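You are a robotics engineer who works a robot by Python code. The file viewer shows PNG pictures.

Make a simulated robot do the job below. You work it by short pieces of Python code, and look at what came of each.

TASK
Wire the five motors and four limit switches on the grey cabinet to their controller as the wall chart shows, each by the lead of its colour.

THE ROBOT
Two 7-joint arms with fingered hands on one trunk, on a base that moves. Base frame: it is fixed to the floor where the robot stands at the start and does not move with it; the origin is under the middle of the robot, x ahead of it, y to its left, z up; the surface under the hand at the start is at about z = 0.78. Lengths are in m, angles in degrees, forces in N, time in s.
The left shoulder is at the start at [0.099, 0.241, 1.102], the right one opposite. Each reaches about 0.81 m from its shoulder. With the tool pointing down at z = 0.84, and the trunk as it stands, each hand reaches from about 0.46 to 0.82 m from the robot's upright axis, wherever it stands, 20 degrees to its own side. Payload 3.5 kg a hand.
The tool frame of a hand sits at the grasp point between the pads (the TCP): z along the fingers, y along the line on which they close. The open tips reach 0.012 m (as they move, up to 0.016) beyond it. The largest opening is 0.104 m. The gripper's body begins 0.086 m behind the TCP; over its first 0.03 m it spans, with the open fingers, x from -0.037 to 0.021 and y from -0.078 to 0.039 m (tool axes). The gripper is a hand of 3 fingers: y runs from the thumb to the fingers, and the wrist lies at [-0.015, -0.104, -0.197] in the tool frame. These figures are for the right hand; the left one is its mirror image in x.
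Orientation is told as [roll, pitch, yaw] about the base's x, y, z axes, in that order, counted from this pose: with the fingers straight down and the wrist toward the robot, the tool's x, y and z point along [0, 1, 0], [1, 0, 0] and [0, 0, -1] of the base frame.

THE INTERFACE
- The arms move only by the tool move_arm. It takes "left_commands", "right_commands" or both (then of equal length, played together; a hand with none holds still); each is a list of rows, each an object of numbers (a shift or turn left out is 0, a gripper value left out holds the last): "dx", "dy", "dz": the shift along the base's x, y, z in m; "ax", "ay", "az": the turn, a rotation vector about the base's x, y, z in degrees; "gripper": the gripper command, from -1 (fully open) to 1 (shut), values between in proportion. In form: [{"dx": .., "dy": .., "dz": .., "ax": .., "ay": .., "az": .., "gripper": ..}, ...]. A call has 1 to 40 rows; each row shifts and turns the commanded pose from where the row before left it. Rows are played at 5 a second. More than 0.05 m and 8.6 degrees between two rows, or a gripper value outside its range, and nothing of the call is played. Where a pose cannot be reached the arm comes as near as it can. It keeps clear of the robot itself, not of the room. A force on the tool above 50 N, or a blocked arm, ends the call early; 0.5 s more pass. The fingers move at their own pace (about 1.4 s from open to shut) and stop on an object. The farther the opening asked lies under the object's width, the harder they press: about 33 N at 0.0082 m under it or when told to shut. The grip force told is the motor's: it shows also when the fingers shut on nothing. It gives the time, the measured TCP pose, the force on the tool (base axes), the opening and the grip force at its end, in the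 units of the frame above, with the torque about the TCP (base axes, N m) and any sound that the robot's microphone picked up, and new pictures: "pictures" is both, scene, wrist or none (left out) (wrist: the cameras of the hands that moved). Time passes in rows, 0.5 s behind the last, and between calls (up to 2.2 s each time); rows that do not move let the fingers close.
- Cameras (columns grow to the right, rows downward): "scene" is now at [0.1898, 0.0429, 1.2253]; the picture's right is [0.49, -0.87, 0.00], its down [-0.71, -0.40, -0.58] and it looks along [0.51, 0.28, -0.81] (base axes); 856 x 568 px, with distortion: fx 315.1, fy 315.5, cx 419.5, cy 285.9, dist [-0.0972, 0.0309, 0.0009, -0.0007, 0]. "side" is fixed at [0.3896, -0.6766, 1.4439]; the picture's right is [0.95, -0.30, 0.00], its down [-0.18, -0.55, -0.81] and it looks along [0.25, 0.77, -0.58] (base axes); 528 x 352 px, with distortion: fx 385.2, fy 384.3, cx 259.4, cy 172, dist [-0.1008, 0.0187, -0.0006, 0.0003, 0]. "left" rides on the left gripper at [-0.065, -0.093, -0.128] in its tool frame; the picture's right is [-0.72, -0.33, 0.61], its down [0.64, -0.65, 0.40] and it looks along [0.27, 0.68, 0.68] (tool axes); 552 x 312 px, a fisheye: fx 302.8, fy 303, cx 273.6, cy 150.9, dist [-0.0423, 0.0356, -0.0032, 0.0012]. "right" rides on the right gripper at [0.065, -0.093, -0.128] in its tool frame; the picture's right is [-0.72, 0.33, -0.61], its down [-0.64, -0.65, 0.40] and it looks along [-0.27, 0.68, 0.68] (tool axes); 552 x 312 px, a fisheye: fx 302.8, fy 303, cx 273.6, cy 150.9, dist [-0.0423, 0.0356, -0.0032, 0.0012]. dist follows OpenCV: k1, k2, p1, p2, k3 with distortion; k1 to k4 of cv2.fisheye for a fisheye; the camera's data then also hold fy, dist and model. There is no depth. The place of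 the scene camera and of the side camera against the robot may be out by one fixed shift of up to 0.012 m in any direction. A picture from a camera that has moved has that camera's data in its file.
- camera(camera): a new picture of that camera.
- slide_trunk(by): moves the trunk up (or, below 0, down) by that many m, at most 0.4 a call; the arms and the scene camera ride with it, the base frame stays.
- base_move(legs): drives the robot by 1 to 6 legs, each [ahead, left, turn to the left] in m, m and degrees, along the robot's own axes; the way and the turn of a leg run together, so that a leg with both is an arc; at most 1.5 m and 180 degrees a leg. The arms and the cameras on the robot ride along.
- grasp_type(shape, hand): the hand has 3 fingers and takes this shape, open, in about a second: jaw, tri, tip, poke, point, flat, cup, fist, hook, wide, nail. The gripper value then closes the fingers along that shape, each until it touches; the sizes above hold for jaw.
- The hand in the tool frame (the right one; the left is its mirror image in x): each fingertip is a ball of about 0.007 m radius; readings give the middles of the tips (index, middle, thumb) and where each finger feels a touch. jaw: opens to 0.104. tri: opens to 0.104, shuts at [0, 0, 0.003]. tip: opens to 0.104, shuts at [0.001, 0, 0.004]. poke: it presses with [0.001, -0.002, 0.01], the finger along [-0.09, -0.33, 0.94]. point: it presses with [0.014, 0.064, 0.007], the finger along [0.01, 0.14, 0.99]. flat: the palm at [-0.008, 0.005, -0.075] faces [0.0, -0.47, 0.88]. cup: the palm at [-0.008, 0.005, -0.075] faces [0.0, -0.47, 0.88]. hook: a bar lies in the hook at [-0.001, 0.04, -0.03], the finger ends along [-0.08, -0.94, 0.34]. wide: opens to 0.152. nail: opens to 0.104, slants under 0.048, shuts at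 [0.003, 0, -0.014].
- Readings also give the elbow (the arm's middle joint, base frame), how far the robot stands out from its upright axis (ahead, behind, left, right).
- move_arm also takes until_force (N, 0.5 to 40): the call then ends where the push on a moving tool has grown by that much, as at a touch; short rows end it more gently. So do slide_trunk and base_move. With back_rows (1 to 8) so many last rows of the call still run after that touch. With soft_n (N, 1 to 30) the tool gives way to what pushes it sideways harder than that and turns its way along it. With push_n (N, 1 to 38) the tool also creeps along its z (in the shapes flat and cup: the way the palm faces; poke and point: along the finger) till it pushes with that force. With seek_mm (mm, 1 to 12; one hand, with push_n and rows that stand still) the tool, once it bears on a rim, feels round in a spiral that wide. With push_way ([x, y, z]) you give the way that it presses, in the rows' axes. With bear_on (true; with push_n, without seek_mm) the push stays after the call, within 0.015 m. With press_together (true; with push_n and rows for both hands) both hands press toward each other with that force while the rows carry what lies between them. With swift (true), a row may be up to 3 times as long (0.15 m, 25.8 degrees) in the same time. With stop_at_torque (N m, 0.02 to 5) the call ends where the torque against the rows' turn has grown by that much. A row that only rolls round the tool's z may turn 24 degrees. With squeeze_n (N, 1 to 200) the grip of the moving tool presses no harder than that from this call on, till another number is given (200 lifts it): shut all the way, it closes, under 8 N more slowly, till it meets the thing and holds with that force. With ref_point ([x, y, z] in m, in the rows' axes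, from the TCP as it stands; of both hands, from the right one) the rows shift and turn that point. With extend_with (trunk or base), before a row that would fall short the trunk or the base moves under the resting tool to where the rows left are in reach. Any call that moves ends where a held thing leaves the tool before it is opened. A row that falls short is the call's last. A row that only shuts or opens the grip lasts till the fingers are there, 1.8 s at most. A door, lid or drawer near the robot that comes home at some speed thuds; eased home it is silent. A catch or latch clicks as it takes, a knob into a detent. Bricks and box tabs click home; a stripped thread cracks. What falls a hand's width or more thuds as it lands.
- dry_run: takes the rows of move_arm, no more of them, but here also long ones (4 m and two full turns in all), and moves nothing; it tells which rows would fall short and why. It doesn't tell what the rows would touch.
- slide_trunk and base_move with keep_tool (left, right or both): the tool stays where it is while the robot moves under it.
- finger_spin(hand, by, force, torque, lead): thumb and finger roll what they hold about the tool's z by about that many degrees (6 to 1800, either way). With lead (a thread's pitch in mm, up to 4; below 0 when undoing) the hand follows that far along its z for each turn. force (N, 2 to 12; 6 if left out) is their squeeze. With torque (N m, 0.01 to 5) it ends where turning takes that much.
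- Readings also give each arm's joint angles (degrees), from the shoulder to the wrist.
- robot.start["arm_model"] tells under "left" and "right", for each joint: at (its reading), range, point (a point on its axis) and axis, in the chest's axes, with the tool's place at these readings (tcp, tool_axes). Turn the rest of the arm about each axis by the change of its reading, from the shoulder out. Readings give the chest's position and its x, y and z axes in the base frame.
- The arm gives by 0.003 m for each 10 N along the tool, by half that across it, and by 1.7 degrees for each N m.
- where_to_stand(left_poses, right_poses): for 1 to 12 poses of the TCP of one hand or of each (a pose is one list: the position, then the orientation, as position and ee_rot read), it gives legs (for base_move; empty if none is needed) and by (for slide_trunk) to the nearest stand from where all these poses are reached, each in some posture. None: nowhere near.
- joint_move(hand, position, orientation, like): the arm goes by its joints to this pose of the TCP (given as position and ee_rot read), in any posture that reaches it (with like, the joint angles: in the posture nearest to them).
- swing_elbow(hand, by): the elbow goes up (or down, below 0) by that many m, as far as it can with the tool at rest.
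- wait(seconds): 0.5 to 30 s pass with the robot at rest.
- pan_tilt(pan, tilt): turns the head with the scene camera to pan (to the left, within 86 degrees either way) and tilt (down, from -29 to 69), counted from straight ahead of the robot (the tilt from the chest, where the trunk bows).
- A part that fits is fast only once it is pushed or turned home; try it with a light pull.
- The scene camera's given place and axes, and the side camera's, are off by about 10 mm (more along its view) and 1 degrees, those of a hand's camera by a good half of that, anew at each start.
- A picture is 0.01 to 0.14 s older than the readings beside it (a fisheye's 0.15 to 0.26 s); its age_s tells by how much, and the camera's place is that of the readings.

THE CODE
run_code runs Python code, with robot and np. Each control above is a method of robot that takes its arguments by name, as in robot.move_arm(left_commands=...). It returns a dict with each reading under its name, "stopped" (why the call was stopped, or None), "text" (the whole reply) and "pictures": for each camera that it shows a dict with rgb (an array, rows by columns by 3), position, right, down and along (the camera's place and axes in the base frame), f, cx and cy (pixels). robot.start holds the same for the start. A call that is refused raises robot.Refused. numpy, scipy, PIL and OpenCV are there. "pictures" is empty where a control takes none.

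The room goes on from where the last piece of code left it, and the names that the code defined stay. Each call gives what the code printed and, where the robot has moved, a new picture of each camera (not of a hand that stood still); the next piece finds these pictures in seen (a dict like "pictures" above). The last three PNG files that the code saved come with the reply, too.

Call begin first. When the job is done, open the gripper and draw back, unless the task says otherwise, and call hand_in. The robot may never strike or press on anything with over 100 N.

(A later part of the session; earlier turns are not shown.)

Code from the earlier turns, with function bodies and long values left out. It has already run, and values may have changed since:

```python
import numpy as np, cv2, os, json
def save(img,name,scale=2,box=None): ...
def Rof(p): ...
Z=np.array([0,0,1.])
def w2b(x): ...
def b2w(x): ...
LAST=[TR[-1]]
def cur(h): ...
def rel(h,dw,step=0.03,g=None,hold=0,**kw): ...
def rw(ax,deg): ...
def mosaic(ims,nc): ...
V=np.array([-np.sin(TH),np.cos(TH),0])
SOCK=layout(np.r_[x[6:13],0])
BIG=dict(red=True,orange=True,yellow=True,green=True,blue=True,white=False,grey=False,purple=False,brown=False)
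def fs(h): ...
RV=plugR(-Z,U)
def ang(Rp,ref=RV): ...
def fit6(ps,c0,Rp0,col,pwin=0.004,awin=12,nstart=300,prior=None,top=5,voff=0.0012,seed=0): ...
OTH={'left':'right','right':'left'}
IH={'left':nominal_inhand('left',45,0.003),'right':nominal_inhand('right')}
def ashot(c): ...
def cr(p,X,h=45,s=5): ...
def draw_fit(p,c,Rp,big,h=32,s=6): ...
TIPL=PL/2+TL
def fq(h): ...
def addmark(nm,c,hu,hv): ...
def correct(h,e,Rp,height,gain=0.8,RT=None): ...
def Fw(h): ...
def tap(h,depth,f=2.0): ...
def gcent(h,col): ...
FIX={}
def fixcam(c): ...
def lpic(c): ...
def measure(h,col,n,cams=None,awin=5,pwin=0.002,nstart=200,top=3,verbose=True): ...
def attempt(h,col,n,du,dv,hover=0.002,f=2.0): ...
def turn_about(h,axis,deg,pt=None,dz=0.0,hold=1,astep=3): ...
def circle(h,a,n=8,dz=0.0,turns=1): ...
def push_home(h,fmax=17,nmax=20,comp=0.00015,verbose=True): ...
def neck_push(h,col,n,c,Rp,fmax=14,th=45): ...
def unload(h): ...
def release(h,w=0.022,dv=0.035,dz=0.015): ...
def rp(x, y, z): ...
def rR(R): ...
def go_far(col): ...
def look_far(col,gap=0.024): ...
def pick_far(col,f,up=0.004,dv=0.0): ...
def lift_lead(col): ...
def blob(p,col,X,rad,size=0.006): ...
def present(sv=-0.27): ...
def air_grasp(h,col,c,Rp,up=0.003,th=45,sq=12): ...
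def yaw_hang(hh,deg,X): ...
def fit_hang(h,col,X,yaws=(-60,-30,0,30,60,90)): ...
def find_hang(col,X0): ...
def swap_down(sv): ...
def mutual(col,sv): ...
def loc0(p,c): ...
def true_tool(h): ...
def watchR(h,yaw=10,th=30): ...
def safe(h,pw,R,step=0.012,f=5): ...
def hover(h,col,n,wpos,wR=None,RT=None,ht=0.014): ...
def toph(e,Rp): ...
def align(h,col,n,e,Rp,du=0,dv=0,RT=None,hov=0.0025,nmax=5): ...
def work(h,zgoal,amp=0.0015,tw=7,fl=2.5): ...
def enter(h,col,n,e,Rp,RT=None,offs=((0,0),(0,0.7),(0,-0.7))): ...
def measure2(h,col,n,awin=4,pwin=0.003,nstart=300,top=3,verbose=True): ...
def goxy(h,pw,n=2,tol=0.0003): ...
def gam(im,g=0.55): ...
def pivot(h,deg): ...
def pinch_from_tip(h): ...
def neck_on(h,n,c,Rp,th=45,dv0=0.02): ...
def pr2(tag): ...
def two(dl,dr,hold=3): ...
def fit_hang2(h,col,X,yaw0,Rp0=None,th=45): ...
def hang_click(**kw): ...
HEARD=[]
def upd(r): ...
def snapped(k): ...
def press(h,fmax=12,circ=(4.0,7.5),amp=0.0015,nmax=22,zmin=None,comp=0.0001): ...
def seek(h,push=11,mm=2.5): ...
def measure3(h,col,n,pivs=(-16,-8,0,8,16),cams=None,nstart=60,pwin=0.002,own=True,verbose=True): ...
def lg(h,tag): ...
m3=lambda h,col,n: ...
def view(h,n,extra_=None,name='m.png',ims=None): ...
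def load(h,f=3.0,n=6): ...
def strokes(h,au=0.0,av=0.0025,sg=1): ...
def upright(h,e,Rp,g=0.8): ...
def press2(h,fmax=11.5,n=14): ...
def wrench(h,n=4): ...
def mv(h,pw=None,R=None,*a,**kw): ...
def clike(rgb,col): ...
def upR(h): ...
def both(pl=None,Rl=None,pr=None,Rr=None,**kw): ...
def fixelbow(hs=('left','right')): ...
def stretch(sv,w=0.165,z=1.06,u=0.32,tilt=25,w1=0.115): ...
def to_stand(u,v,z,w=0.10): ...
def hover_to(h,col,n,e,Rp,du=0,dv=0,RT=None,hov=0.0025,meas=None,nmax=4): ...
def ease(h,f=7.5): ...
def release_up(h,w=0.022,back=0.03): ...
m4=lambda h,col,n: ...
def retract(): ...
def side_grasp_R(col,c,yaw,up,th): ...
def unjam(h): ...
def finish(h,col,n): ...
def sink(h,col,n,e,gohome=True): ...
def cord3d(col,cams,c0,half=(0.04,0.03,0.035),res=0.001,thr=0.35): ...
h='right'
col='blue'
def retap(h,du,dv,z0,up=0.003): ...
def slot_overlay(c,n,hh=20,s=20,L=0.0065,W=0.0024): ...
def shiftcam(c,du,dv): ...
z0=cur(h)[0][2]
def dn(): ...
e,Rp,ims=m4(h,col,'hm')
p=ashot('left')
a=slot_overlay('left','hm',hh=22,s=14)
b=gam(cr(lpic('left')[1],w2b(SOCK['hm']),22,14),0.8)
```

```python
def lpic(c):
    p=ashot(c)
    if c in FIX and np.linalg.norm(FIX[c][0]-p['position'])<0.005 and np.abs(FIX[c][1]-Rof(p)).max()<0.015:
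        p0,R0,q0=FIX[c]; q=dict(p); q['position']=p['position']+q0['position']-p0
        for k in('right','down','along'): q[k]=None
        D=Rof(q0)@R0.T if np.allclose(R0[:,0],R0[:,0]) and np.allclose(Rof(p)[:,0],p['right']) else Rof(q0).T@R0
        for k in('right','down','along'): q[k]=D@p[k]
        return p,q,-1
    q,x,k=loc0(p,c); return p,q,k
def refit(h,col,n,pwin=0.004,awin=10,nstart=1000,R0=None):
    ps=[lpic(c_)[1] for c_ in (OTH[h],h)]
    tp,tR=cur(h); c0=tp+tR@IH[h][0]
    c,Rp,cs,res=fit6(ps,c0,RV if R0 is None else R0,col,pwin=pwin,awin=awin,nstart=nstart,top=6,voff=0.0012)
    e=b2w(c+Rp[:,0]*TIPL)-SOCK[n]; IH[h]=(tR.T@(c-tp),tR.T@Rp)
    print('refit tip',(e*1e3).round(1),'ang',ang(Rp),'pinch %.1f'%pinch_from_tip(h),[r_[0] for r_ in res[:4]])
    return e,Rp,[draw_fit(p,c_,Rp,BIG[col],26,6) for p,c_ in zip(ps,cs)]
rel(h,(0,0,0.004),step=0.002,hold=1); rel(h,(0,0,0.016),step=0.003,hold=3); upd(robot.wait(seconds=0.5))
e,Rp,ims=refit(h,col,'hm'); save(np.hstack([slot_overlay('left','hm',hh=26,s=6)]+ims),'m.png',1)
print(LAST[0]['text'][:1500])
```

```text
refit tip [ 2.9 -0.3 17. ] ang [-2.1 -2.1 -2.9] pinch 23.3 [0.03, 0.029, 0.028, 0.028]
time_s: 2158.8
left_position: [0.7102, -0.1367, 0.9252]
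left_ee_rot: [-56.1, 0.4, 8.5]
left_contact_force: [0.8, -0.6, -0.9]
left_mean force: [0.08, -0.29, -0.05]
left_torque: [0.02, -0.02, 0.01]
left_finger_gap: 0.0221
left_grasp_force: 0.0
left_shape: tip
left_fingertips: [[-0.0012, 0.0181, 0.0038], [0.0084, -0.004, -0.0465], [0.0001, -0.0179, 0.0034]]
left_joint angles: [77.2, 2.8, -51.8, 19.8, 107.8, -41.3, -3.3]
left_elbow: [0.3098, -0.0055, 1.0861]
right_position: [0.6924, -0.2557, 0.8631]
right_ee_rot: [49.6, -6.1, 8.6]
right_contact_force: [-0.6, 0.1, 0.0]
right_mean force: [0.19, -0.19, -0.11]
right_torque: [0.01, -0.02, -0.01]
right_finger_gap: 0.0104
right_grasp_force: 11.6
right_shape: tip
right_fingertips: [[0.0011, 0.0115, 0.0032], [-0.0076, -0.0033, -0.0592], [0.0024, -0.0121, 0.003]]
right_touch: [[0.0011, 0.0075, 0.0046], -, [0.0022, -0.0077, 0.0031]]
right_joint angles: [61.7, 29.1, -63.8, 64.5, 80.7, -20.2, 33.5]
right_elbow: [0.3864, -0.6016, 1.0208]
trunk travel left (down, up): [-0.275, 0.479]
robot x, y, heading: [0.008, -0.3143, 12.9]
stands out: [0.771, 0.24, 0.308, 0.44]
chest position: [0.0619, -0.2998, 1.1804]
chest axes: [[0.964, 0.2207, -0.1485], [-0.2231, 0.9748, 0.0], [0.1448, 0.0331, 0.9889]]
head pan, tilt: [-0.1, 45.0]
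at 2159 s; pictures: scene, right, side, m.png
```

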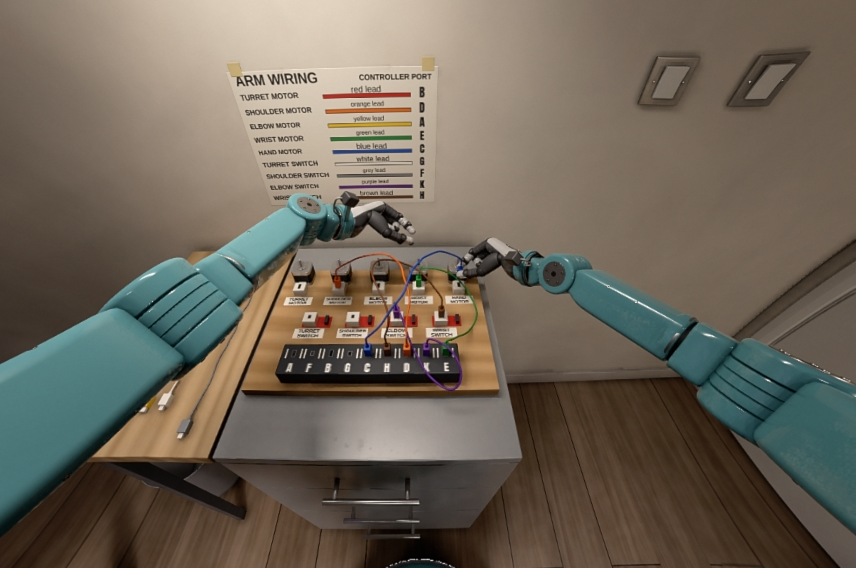

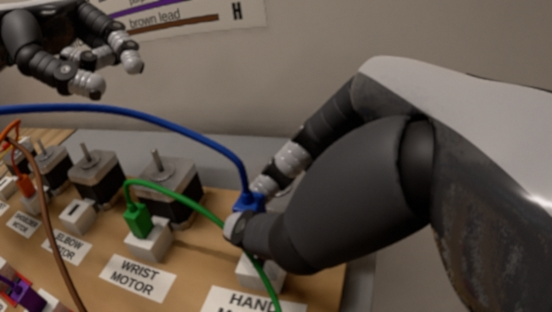

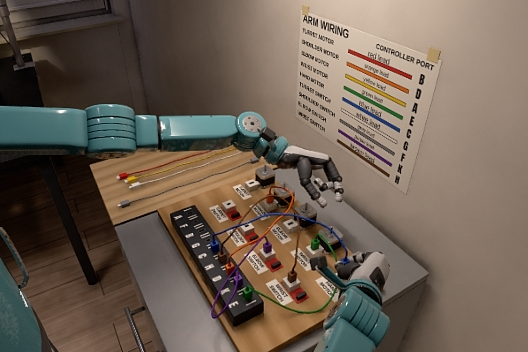

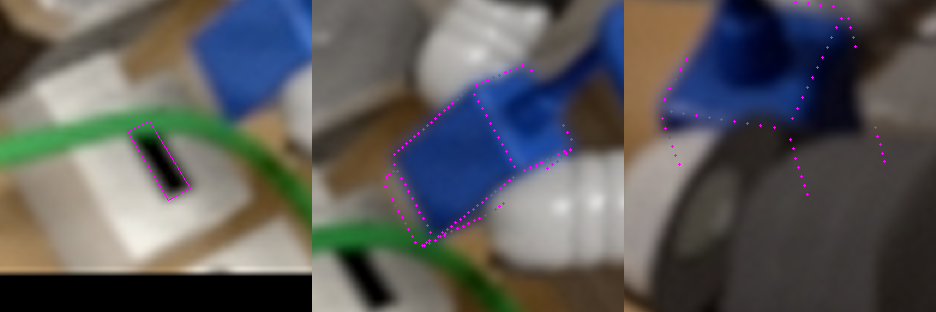

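```python
psL=lpic('left')[1]; psR=lpic('right')[1]; psS=lpic('scene')[1]
tp,tR=cur(h); cg=tp+tR@np.array([0.0017,0,0.0038])
out=[]
for nm,ps in (('L',[psL]),('LR',[psL,psR]),('LRS',[psL,psR,psS])):
    best=[]
    for pin in (0.0225,0.0245,0.0265):
        c0=cg-Z*(pin-TIPL)
        c,Rp,cs,res=fit6(ps,c0,RV,col,pwin=0.002,awin=9,nstart=300,top=3,voff=0.0012,seed=int(pin*1e4))
        e=b2w(c+Rp[:,0]*TIPL)-SOCK['hm']; print(nm,pin,(e*1e3).round(1),ang(Rp),res[0][0],res[0][1][6:]); best.append((res[0][0],c,Rp,cs))
    b=max(best,key=lambda a:a[0]); out+=[draw_fit(p,c_,b[2],BIG[col],26,8) for p,c_ in zip(ps,b[3])]
save(mosaic(out[:5],3),'m.png',1)
```

```text
L 0.0225 [ 3.9 -0.8 17.1] [-3.2 -4.4 -1.5] 0.306 []
L 0.0245 [ 4.3 -1.6 16.1] [-3.  -4.6 -0.7] 0.306 []
L 0.0265 [ 4.3 -2.  15.7] [-3.  -4.5 -1.3] 0.308 []
LR 0.0225 [ 3.  -0.7 16.5] [-1.9 -2.2 -2.3] 0.033 [-0.2 -0.3]
LR 0.0245 [ 3.  -0.9 16.3] [-2.  -2.  -2.9] 0.035 [-0.2 -0.3]
LR 0.0265 [ 3.1 -1.  16.2] [-2.1 -2.2 -3.2] 0.034 [-0.4 -0.5]
LRS 0.0225 [ 2.6 -0.6 16.2] [-0.9 -1.1 -2.1] 0.037 [-0.5 -0.4 -0.2  0.1]
LRS 0.0245 [ 2.6 -0.2 16.5] [-0.7 -1.1 -2. ] 0.043 [-0.3 -0.2  0.   0.1]
LRS 0.0265 [ 2.6 -0.4 16.2] [-0.4 -1.3 -1.7] 0.038 [-0.6 -0.5 -0.2 -0. ]
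at 2159 s; pictures: m.png
```

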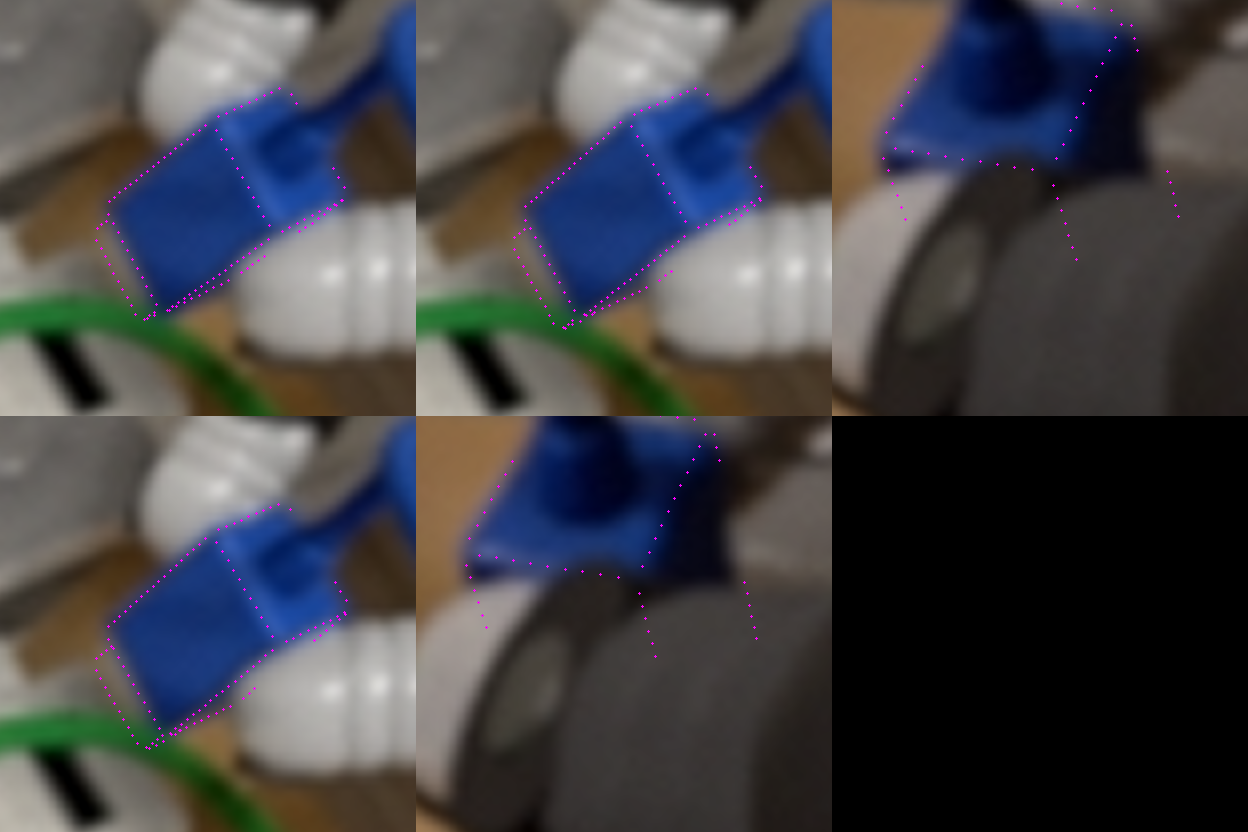

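```python
_lpic1=lpic
MASKCOL=['green']; HOLD=['right']
def lpic(c):
    p,q,k=_lpic1(c); m=np.zeros(p['rgb'].shape[:2],np.uint8)
    for cc in MASKCOL: m|=(clike(p['rgb'],cc)>0.35).astype(np.uint8)
    if MASKCOL: m=cv2.dilate(m,np.ones((5,5) if c!='scene' else (3,3),np.uint8))
    if c in HOLD:
        poly=np.array([(222,222),(229,214),(238,211),(300,211),(300,270),(222,270)])
        if c=='left': poly[:,0]=547-poly[:,0]
        cv2.fillPoly(m,[poly],1)
    p['mask']=m; q['mask']=m; return p,q,k
e,Rp,ims=refit(h,col,'hm',pwin=0.002,nstart=500); a=np.hstack(ims)
e,Rp,ims=measure3(h,col,'hm',pivs=(-4,4),pwin=0.002,nstart=200)
save(np.vstack([np.hstack([a,np.zeros_like(ims[0])]),np.hstack(ims)]),'m.png',1)
```

```text
refit tip [ 3.9 -1.  16.3] ang [-2.2 -3.9 -0.6] pinch 24.2 [0.282, 0.26, 0.259, 0.259]
right hm tip [ 2.2  0.2 16.6] top [ 2.   0.4 47.1] ang [-0.4 -0.4 -1.1] pinch 23.9 [-1, 5, 33] [(0.204, -0.4), (0.204, -0.1)]
at 2159 s; pictures: m.png
```

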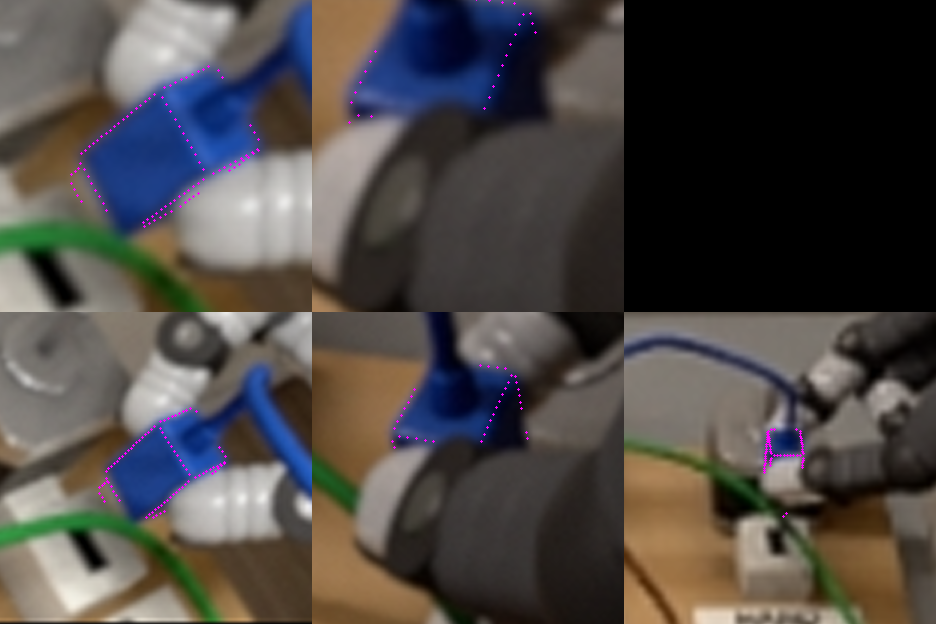

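```python
e,Rp,ims=refit(h,col,'hm',pwin=0.002,nstart=500)
RT=rw(V,-1)@RV
correct(h,e*[0.9,0.9,1],Rp,0.012,gain=0.9,RT=RT); upd(robot.wait(seconds=0.5))
e,Rp,ims=refit(h,col,'hm',pwin=0.002,nstart=500)
rel(h,(-e[0]*0.8,-e[1]*0.8,0.003-e[2]),step=0.002,hold=3); upd(robot.wait(seconds=0.5))
e,Rp,ims=refit(h,col,'hm',pwin=0.002,nstart=500)
def view2(h,n,ims): 
    o=OTH[h]; a=slot_overlay(o,n,hh=24,s=13); b=np.vstack([ims[0],ims[1]]); save(np.hstack([a,b]),'m.png',1)
view2(h,'hm',ims)
```

```text
refit tip [ 3.7 -1.6 15.6] ang [-2.4 -3.4 -1.7] pinch 24.9 [0.279, 0.278, 0.278, 0.277]
refit tip [ 0.3 -0.  12.8] ang [-1.7 -2.4  2.9] pinch 22.8 [0.244, 0.23, 0.23, 0.229]
refit tip [-1.8  4.   2.9] ang [5.5 2.6 0. ] pinch 24.8 [0.244, 0.241, 0.24, 0.238]
at 2162 s; pictures: scene, right, side, m.png
```

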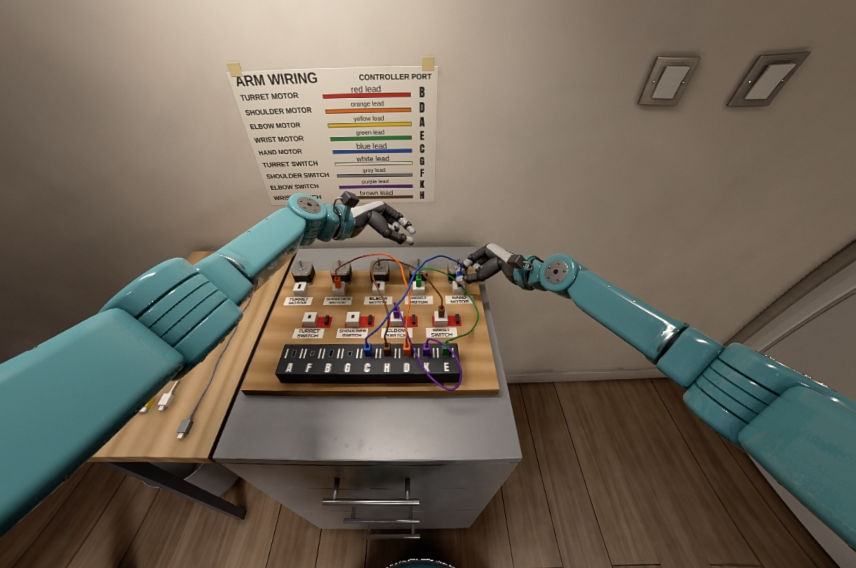

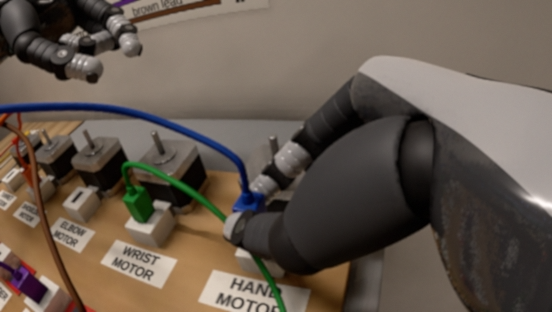

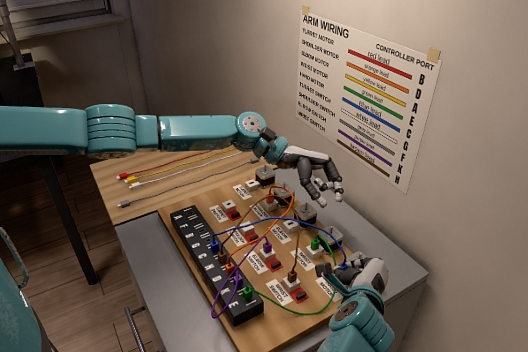

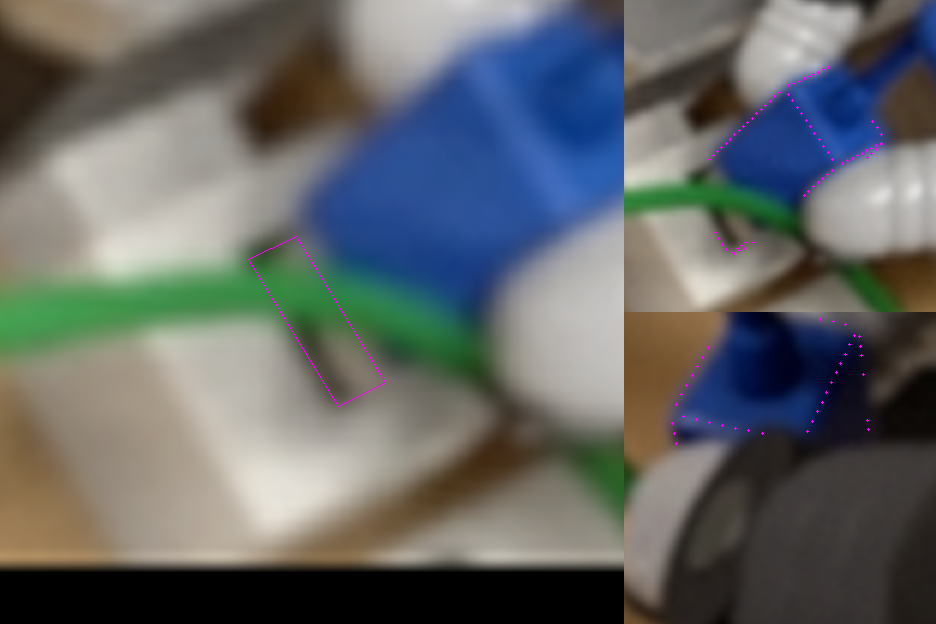

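```python
def tipview(h,n,hh=20,s=15):
    o=OTH[h]; a=slot_overlay(o,n,hh=hh,s=s); b=gam(cr(lpic(o)[1],w2b(SOCK[n]),hh,s),0.8); return np.hstack([a,b])
z0=cur(h)[0][2]; print(b2w(cur(h)[0]))
rel(h,(0,-0.0003,-0.001),step=0.001,hold=3); a=tipview(h,'hm')
d,s_=tap(h,0.010,2.5); load(h,2.8); dn(); print(b2w(cur(h)[0]))
save(np.vstack([a,tipview(h,'hm')]),'m.png',1)
```

```text
[ 0.6142 -0.4049  0.8503]
down 6.1 [-0.6 -0.7  4. ]
[ 0.6134 -0.4061  0.8442]
at 2167 s; pictures: scene, right, side, m.png
```

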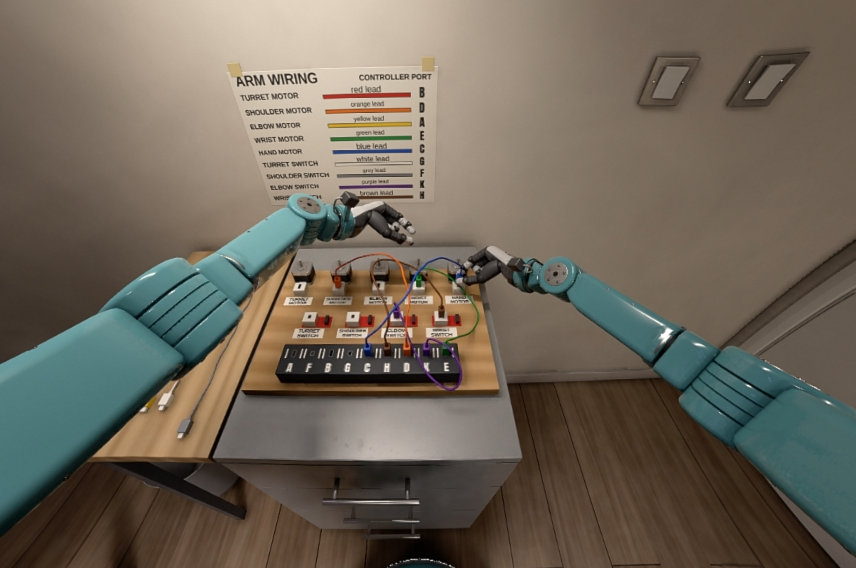

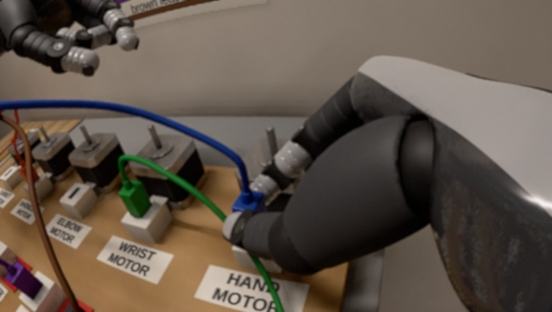

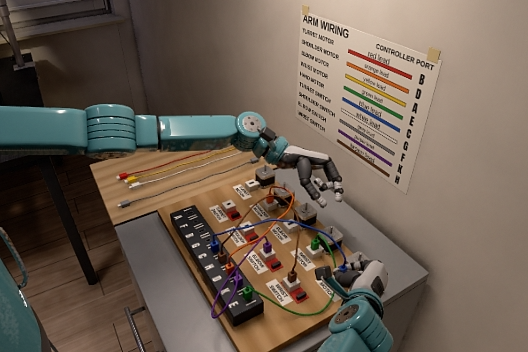

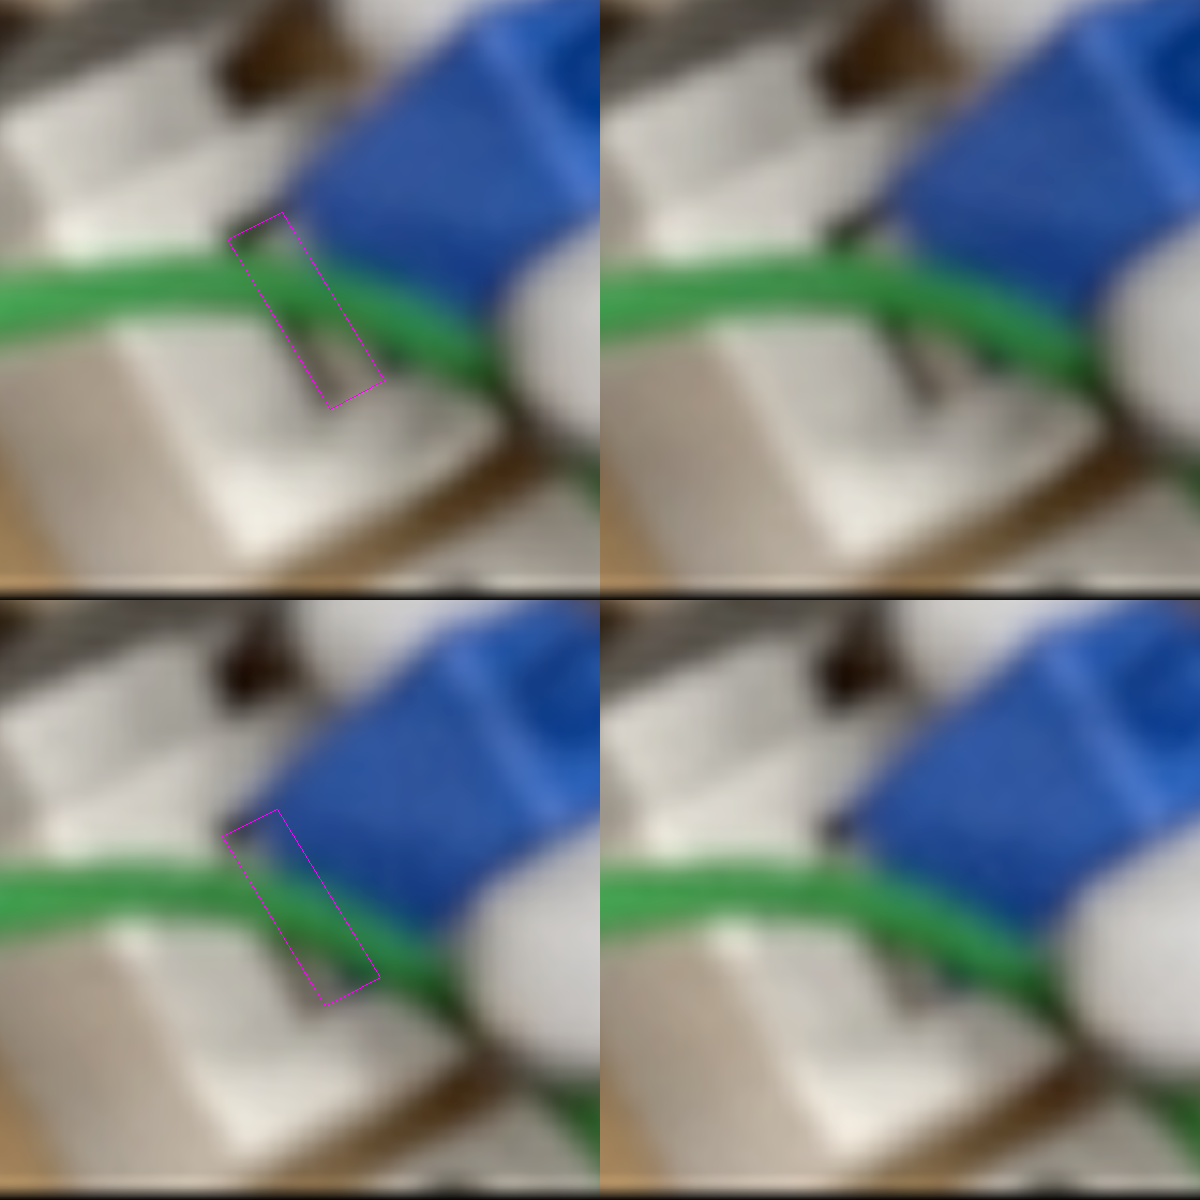

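```python
retap(h,0.4,-1.6,z0,up=0.003)
save(tipview(h,'hm'),'m.png',1)
```

```text
at [ 612.8 -408.9] down 7.0 [ 1.5 -0.   3.7]
at 2172 s; pictures: scene, side, m.png
```

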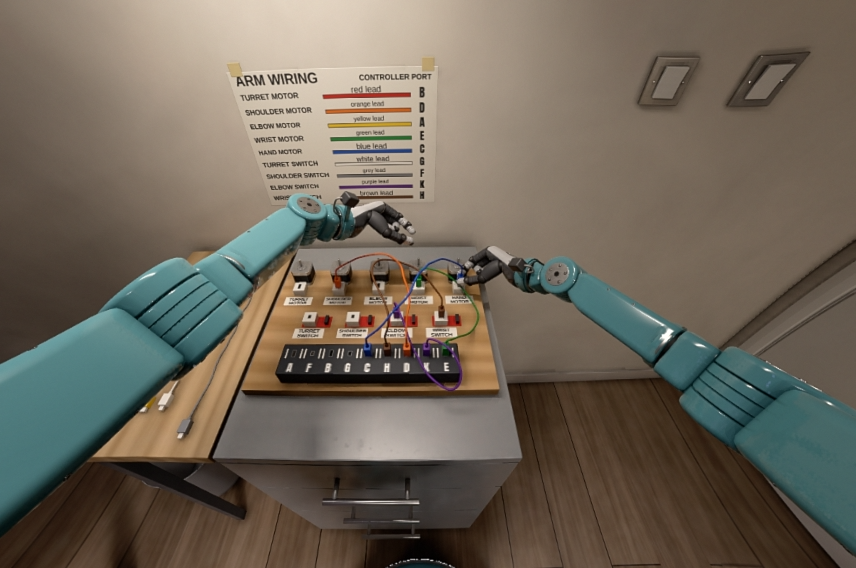

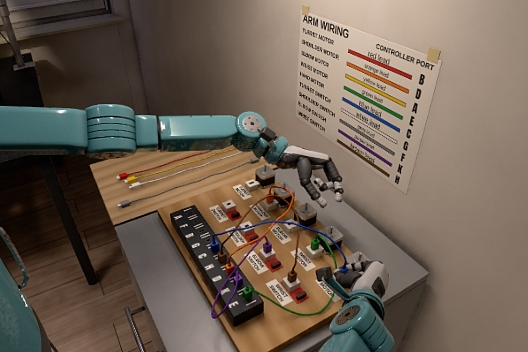

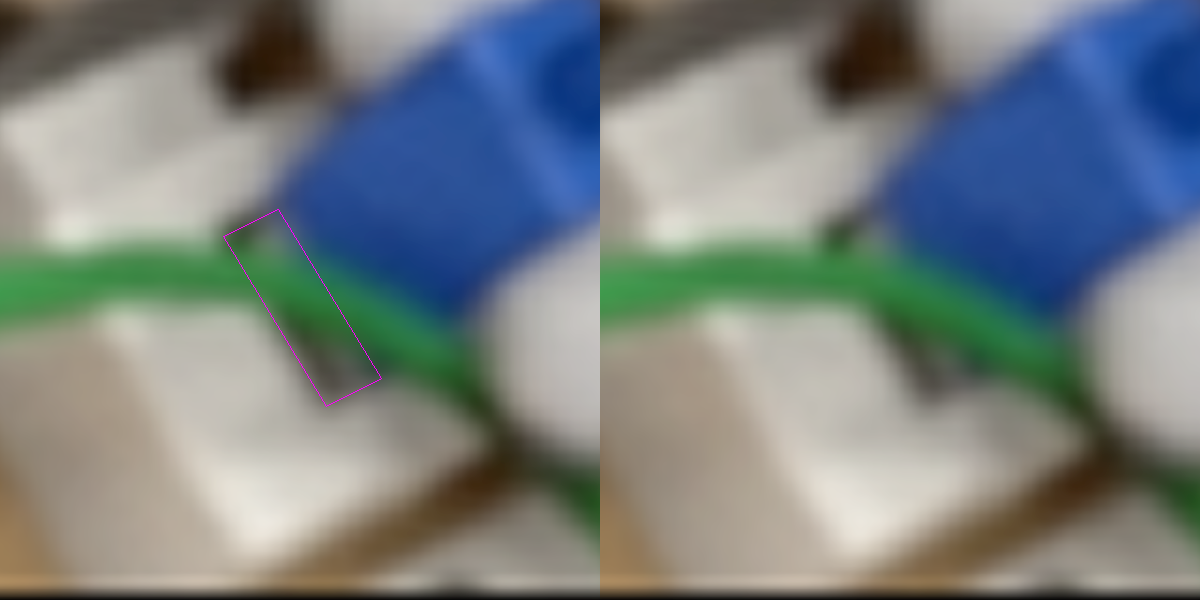

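```python
e,Rp,ims=m4(h,col,'hm')
rel(h,(0.0005,0,0),hold=3); dn()
for dv_ in (0.0015,0.0015,-0.0015,-0.0015,-0.0015,0.0015):
    rel(h,(0,dv_,0),hold=3); load(h,3.5,2); print(dv_,(b2w(cur(h)[0])[:2]*1e3).round(1),end=' '); dn()
save(tipview(h,'hm'),'m.png',1)
```

```text
right hm tip [-0.3  0.1 -2.4] top [-0.6 -1.7 28.1] ang [ 3.4 -0.5  2.4] pinch 22.0 [-1, 5, 32] [(0.204, 3.4), (0.204, 3.2)]
down 5.7 [ 0.6 -0.4  4.5]
0.0015 [ 615.  -407.6] down 7.8 [ 0.4 -0.9  3.9]
0.0015 [ 615.9 -405.1] down 5.8 [ 0.  -1.4  4.4]
-0.0015 [ 615.  -406.6] down 8.5 [-0.5 -0.7  4.6]
-0.0015 [ 614.5 -408.6] down 7.9 [-0.4  0.3  4. ]
-0.0015 [ 615.  -409.2] down 6.8 [0.3 0.2 4.1]
0.0015 [ 614.3 -407.2] down 6.1 [-0.2 -0.1  4. ]
at 2179 s; pictures: scene, side, m.png
```

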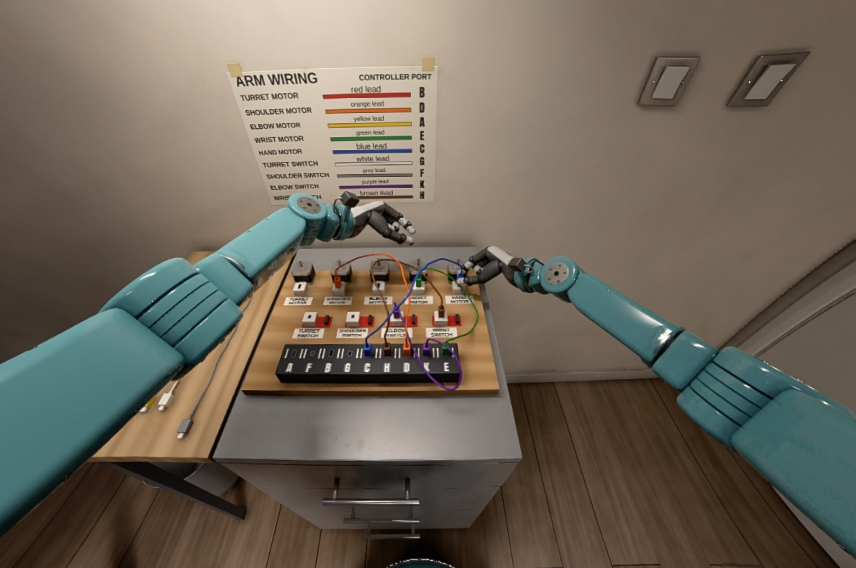

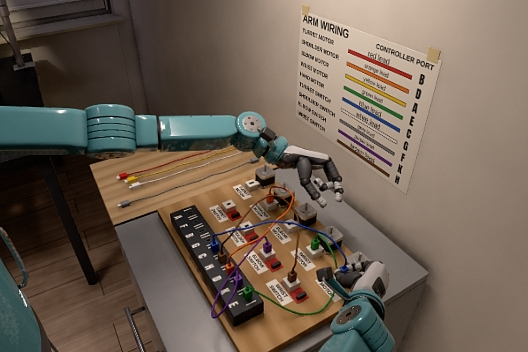

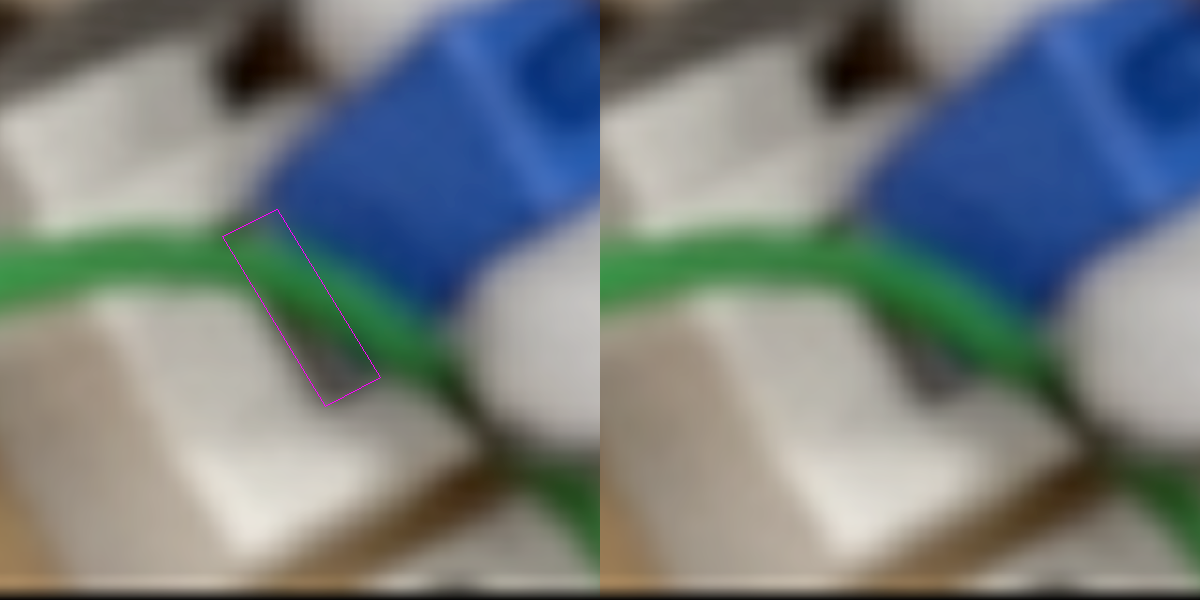

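```python
e,Rp,ims=m4(h,col,'hm')
press2(h,fmax=6.5); e,Rp,ims=m4(h,col,'hm')
strokes(h,0.0015,0.002,1); load(h,6,3); e,Rp,ims=m4(h,col,'hm'); fs(h)
view(h,'hm',ims=ims)
```

```text
right hm tip [ 0.1 -0.  -2.9] top [ 0.3 -1.5 27.5] ang [2.7 0.4 3.5] pinch 23.4 [-1, 5, 32] [(0.213, 2.7), (0.208, 2.8)]
press [(0.2, 5.2), (0.3, 5.5), (0.5, 7.5)] [-0.9 -0.8  7.5]
right hm tip [ 0.1 -0.1 -3.6] top [ 1.  -1.  26.9] ang [1.7 1.7 4.1] pinch 24.5 [-1, 5, 32] [(0.244, 1.7), (0.244, 1.8)]
strokes [[-2.8, -0.2, 7.6], [1.2, -0.8, 7.1], [0.8, -0.5, 6.5], [-0.5, -1.5, 7.2], [0.2, 0.7, 6.5], [2.0, -1.4, 6.6]]
right hm tip [ 0.2 -0.  -3.2] top [ 0.3 -0.8 27.3] ang [1.5 0.3 2.3] pinch 23.3 [-1, 5, 32] [(0.212, 1.5), (0.21, 1.5)]
right p [ 0.6144 -0.4089  0.8427] F [ 2.  -1.4  6.6] gap 0.0106 grip 12.4 tips [0.0011, 0.0115, 0.0032] [0.0023, -0.0121, 0.0032] touch [[0.0008, 0.0077, 0.0048], None, [0.002, -0.0063, 0.0035]]
at 2188 s; pictures: scene, side, m.png
```

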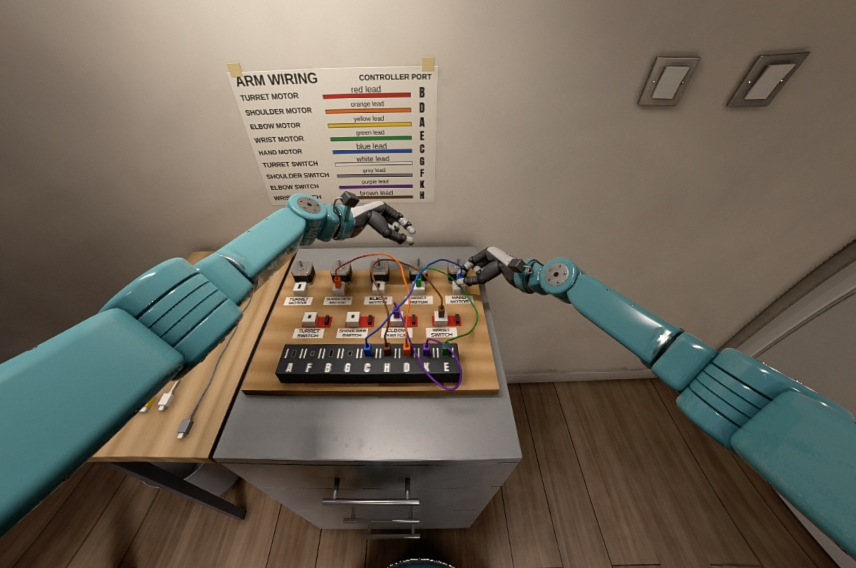

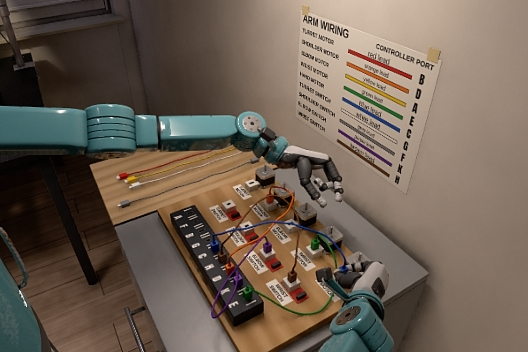

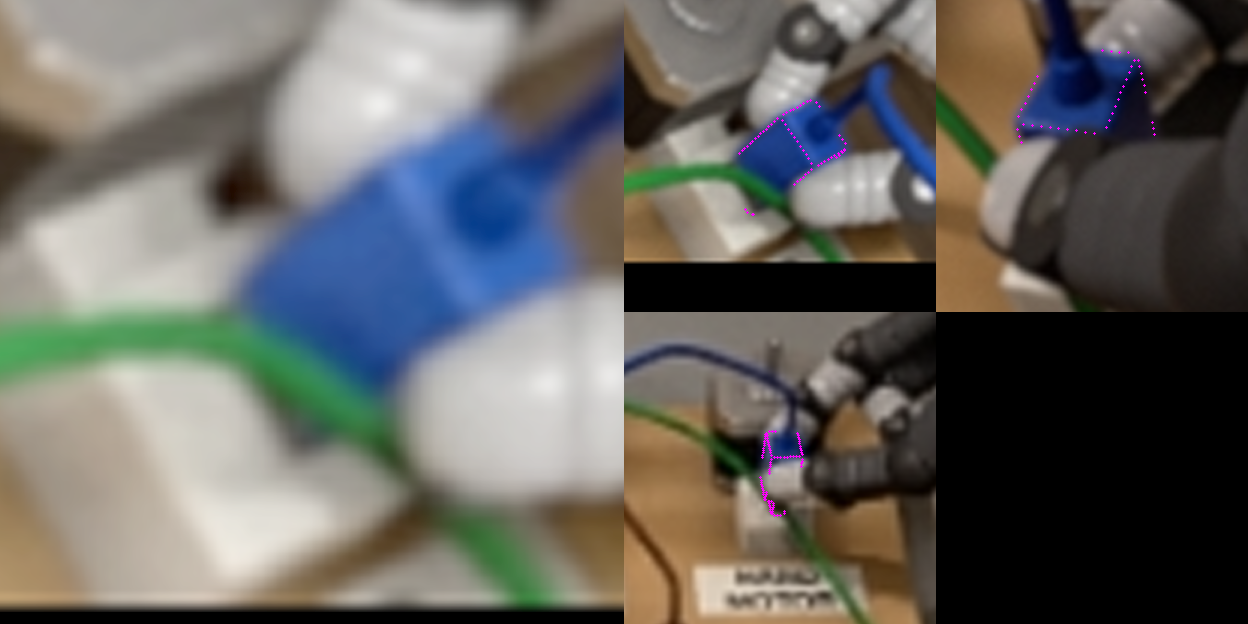

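```python
rel(h,(0.0005,0,0),hold=2)
for a_ in (-3,-3,3): turn_about(h,Z,a_,hold=3); print(a_,Fw(h).round(1))
load(h,6,3); e,Rp,ims=m4(h,col,'hm')
strokes(h,0,0.0025,1); press2(h,fmax=8); e,Rp,ims=m4(h,col,'hm'); fs(h)
view(h,'hm',ims=ims)
```

```text
-3 [-0.9 -0.   7.1]
-3 [-0.9  0.1  6.5]
3 [-0.1 -0.5  7. ]
right hm tip [ 0.1 -0.  -3.3] top [ 0.3 -0.8 27.2] ang [1.5 0.4 0.3] pinch 23.5 [-1, 5, 32] [(0.278, 1.5), (0.269, 1.8)]
strokes [[0.4, -1.7, 7.4], [-1.1, 0.8, 7.4], [-0.2, -0.4, 7.4]]
press [(0.0, 7.3), (0.1, 8.3)] [-0.5 -0.6  8.4]
right hm tip [ 0.1  0.  -3.7] top [ 0.7 -0.9 26.8] ang [1.7 1.  0.7] pinch 23.2 [-1, 5, 32] [(0.286, 1.7), (0.28, 1.6)]
right p [ 0.6151 -0.4084  0.842 ] F [-0.5 -0.6  8.4] gap 0.0106 grip 12.0 tips [0.0011, 0.0115, 0.0032] [0.0023, -0.0121, 0.0032] touch [[0.0012, 0.0077, 0.0034], None, [0.0017, -0.0064, 0.0032]]
at 2198 s; pictures: scene, right, side, m.png
```

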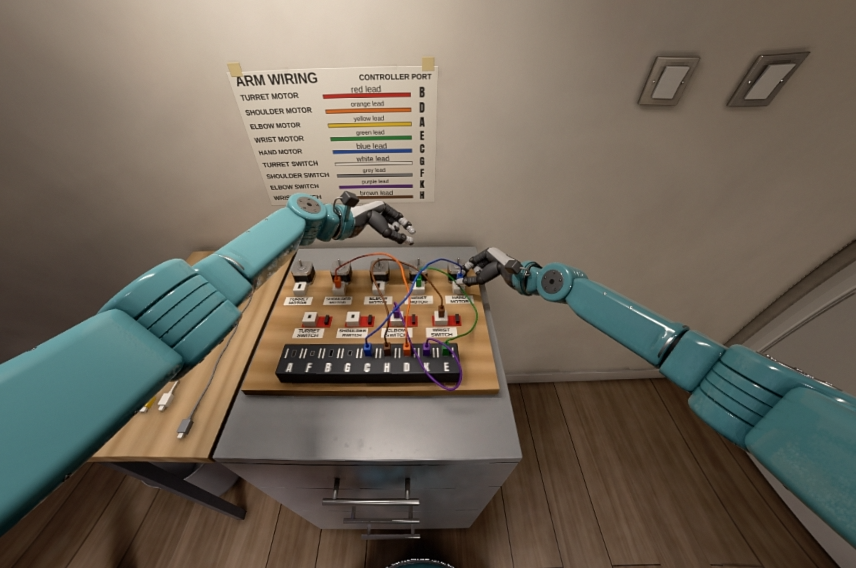

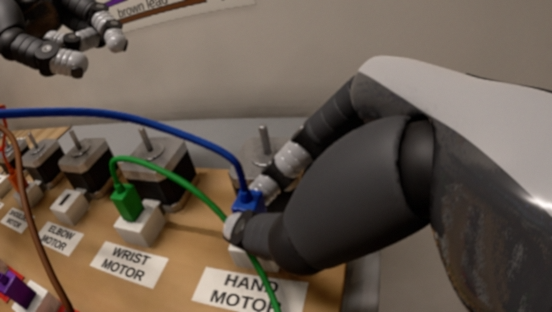

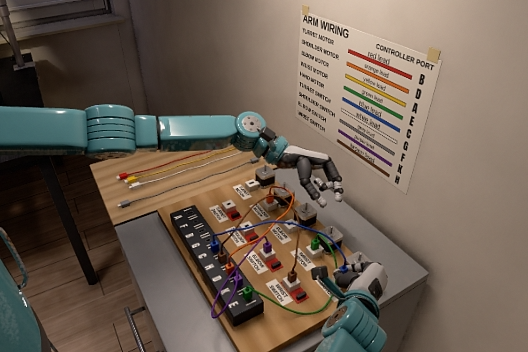

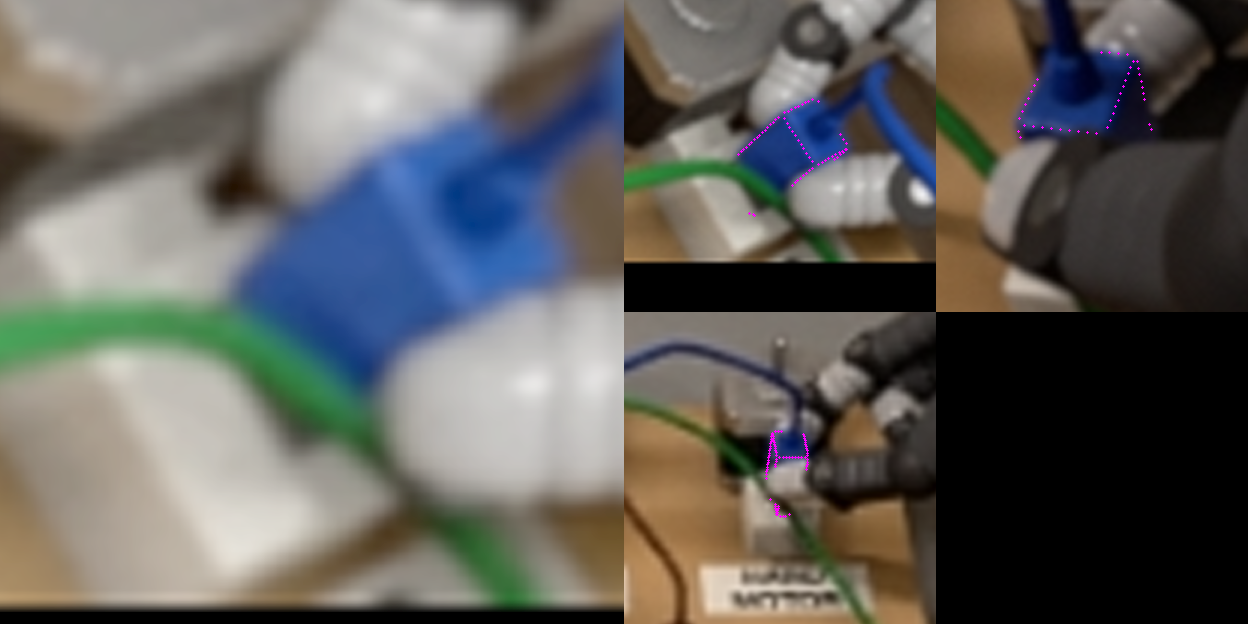

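```python
print(wrench(h)); lg(h,'now')
```

```text
F [-0.9 -0.5  8.6] T [ 0.021 -0.018  0.038] load at (u,v) mm [4. 4.]
None
now [ 615.1 -408.4  842. ] F [-0.7 -0.6  8.8] Tz 0.05
at 2200 s; pictures: scene, side
```

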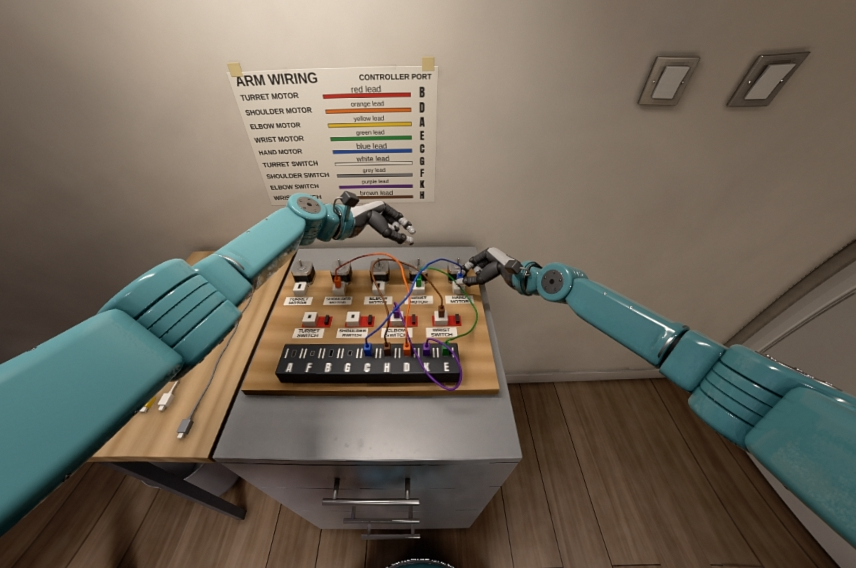

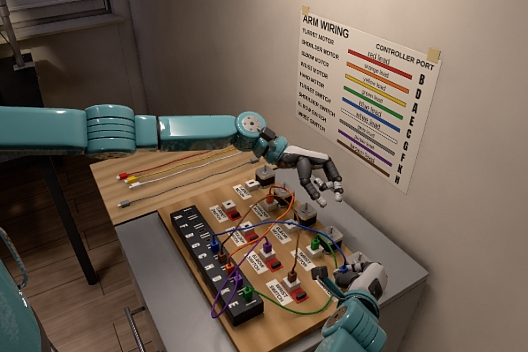

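```python
ease(h,7); k=len(HEARD)
for a_ in (5,-10,5): turn_about(h,Z,a_,hold=3); lg(h,a_)
for a_ in (-3,6,-3): turn_about(h,V,a_,hold=3); lg(h,'V%d'%a_)
strokes(h,0,0.0035,1); lg(h,'s'); load(h,7,4); lg(h,'l')
e,Rp,ims=m4(h,col,'hm'); view(h,'hm',ims=ims)
```

```text
5 [ 614.6 -409.8  842.2] F [ 0.2 -0.5  5.5] Tz -0.02
-10 [ 613.5 -408.8  841.9] F [ 0.1 -0.2  5. ] Tz 0.11
5 [ 613.7 -408.2  842.2] F [-1.2  0.1  5. ] Tz 0.01
V-3 [ 613.9 -409.2  841.4] F [-0.9  0.1  4.4] Tz 0.04
V6 [ 615.9 -409.2  842.3] F [-3.  -0.9  4.2] Tz -0.02
V-3 [ 614.3 -408.6  840.7] F [-1.  -0.9  2.8] Tz 0.02
strokes [[-1.1, -1.8, 3.3], [0.2, 1.9, 2.7], [-0.8, -0.8, 3.8]]
s [ 614.6 -409.   839.7] F [-0.8 -0.8  3.8] Tz -0.01
l [ 614.5 -408.   840.7] F [-1.1 -0.5  7.5] Tz 0.00
right hm tip [ 0.1  0.1 -5.6] top [-0.5  0.1 24.9] ang [-0.1 -1.1  2.1] pinch 23.4 [-1, 5, 32] [(0.27, -0.1), (0.27, -0.3)]
at 2216 s; pictures: scene, side, m.png
```

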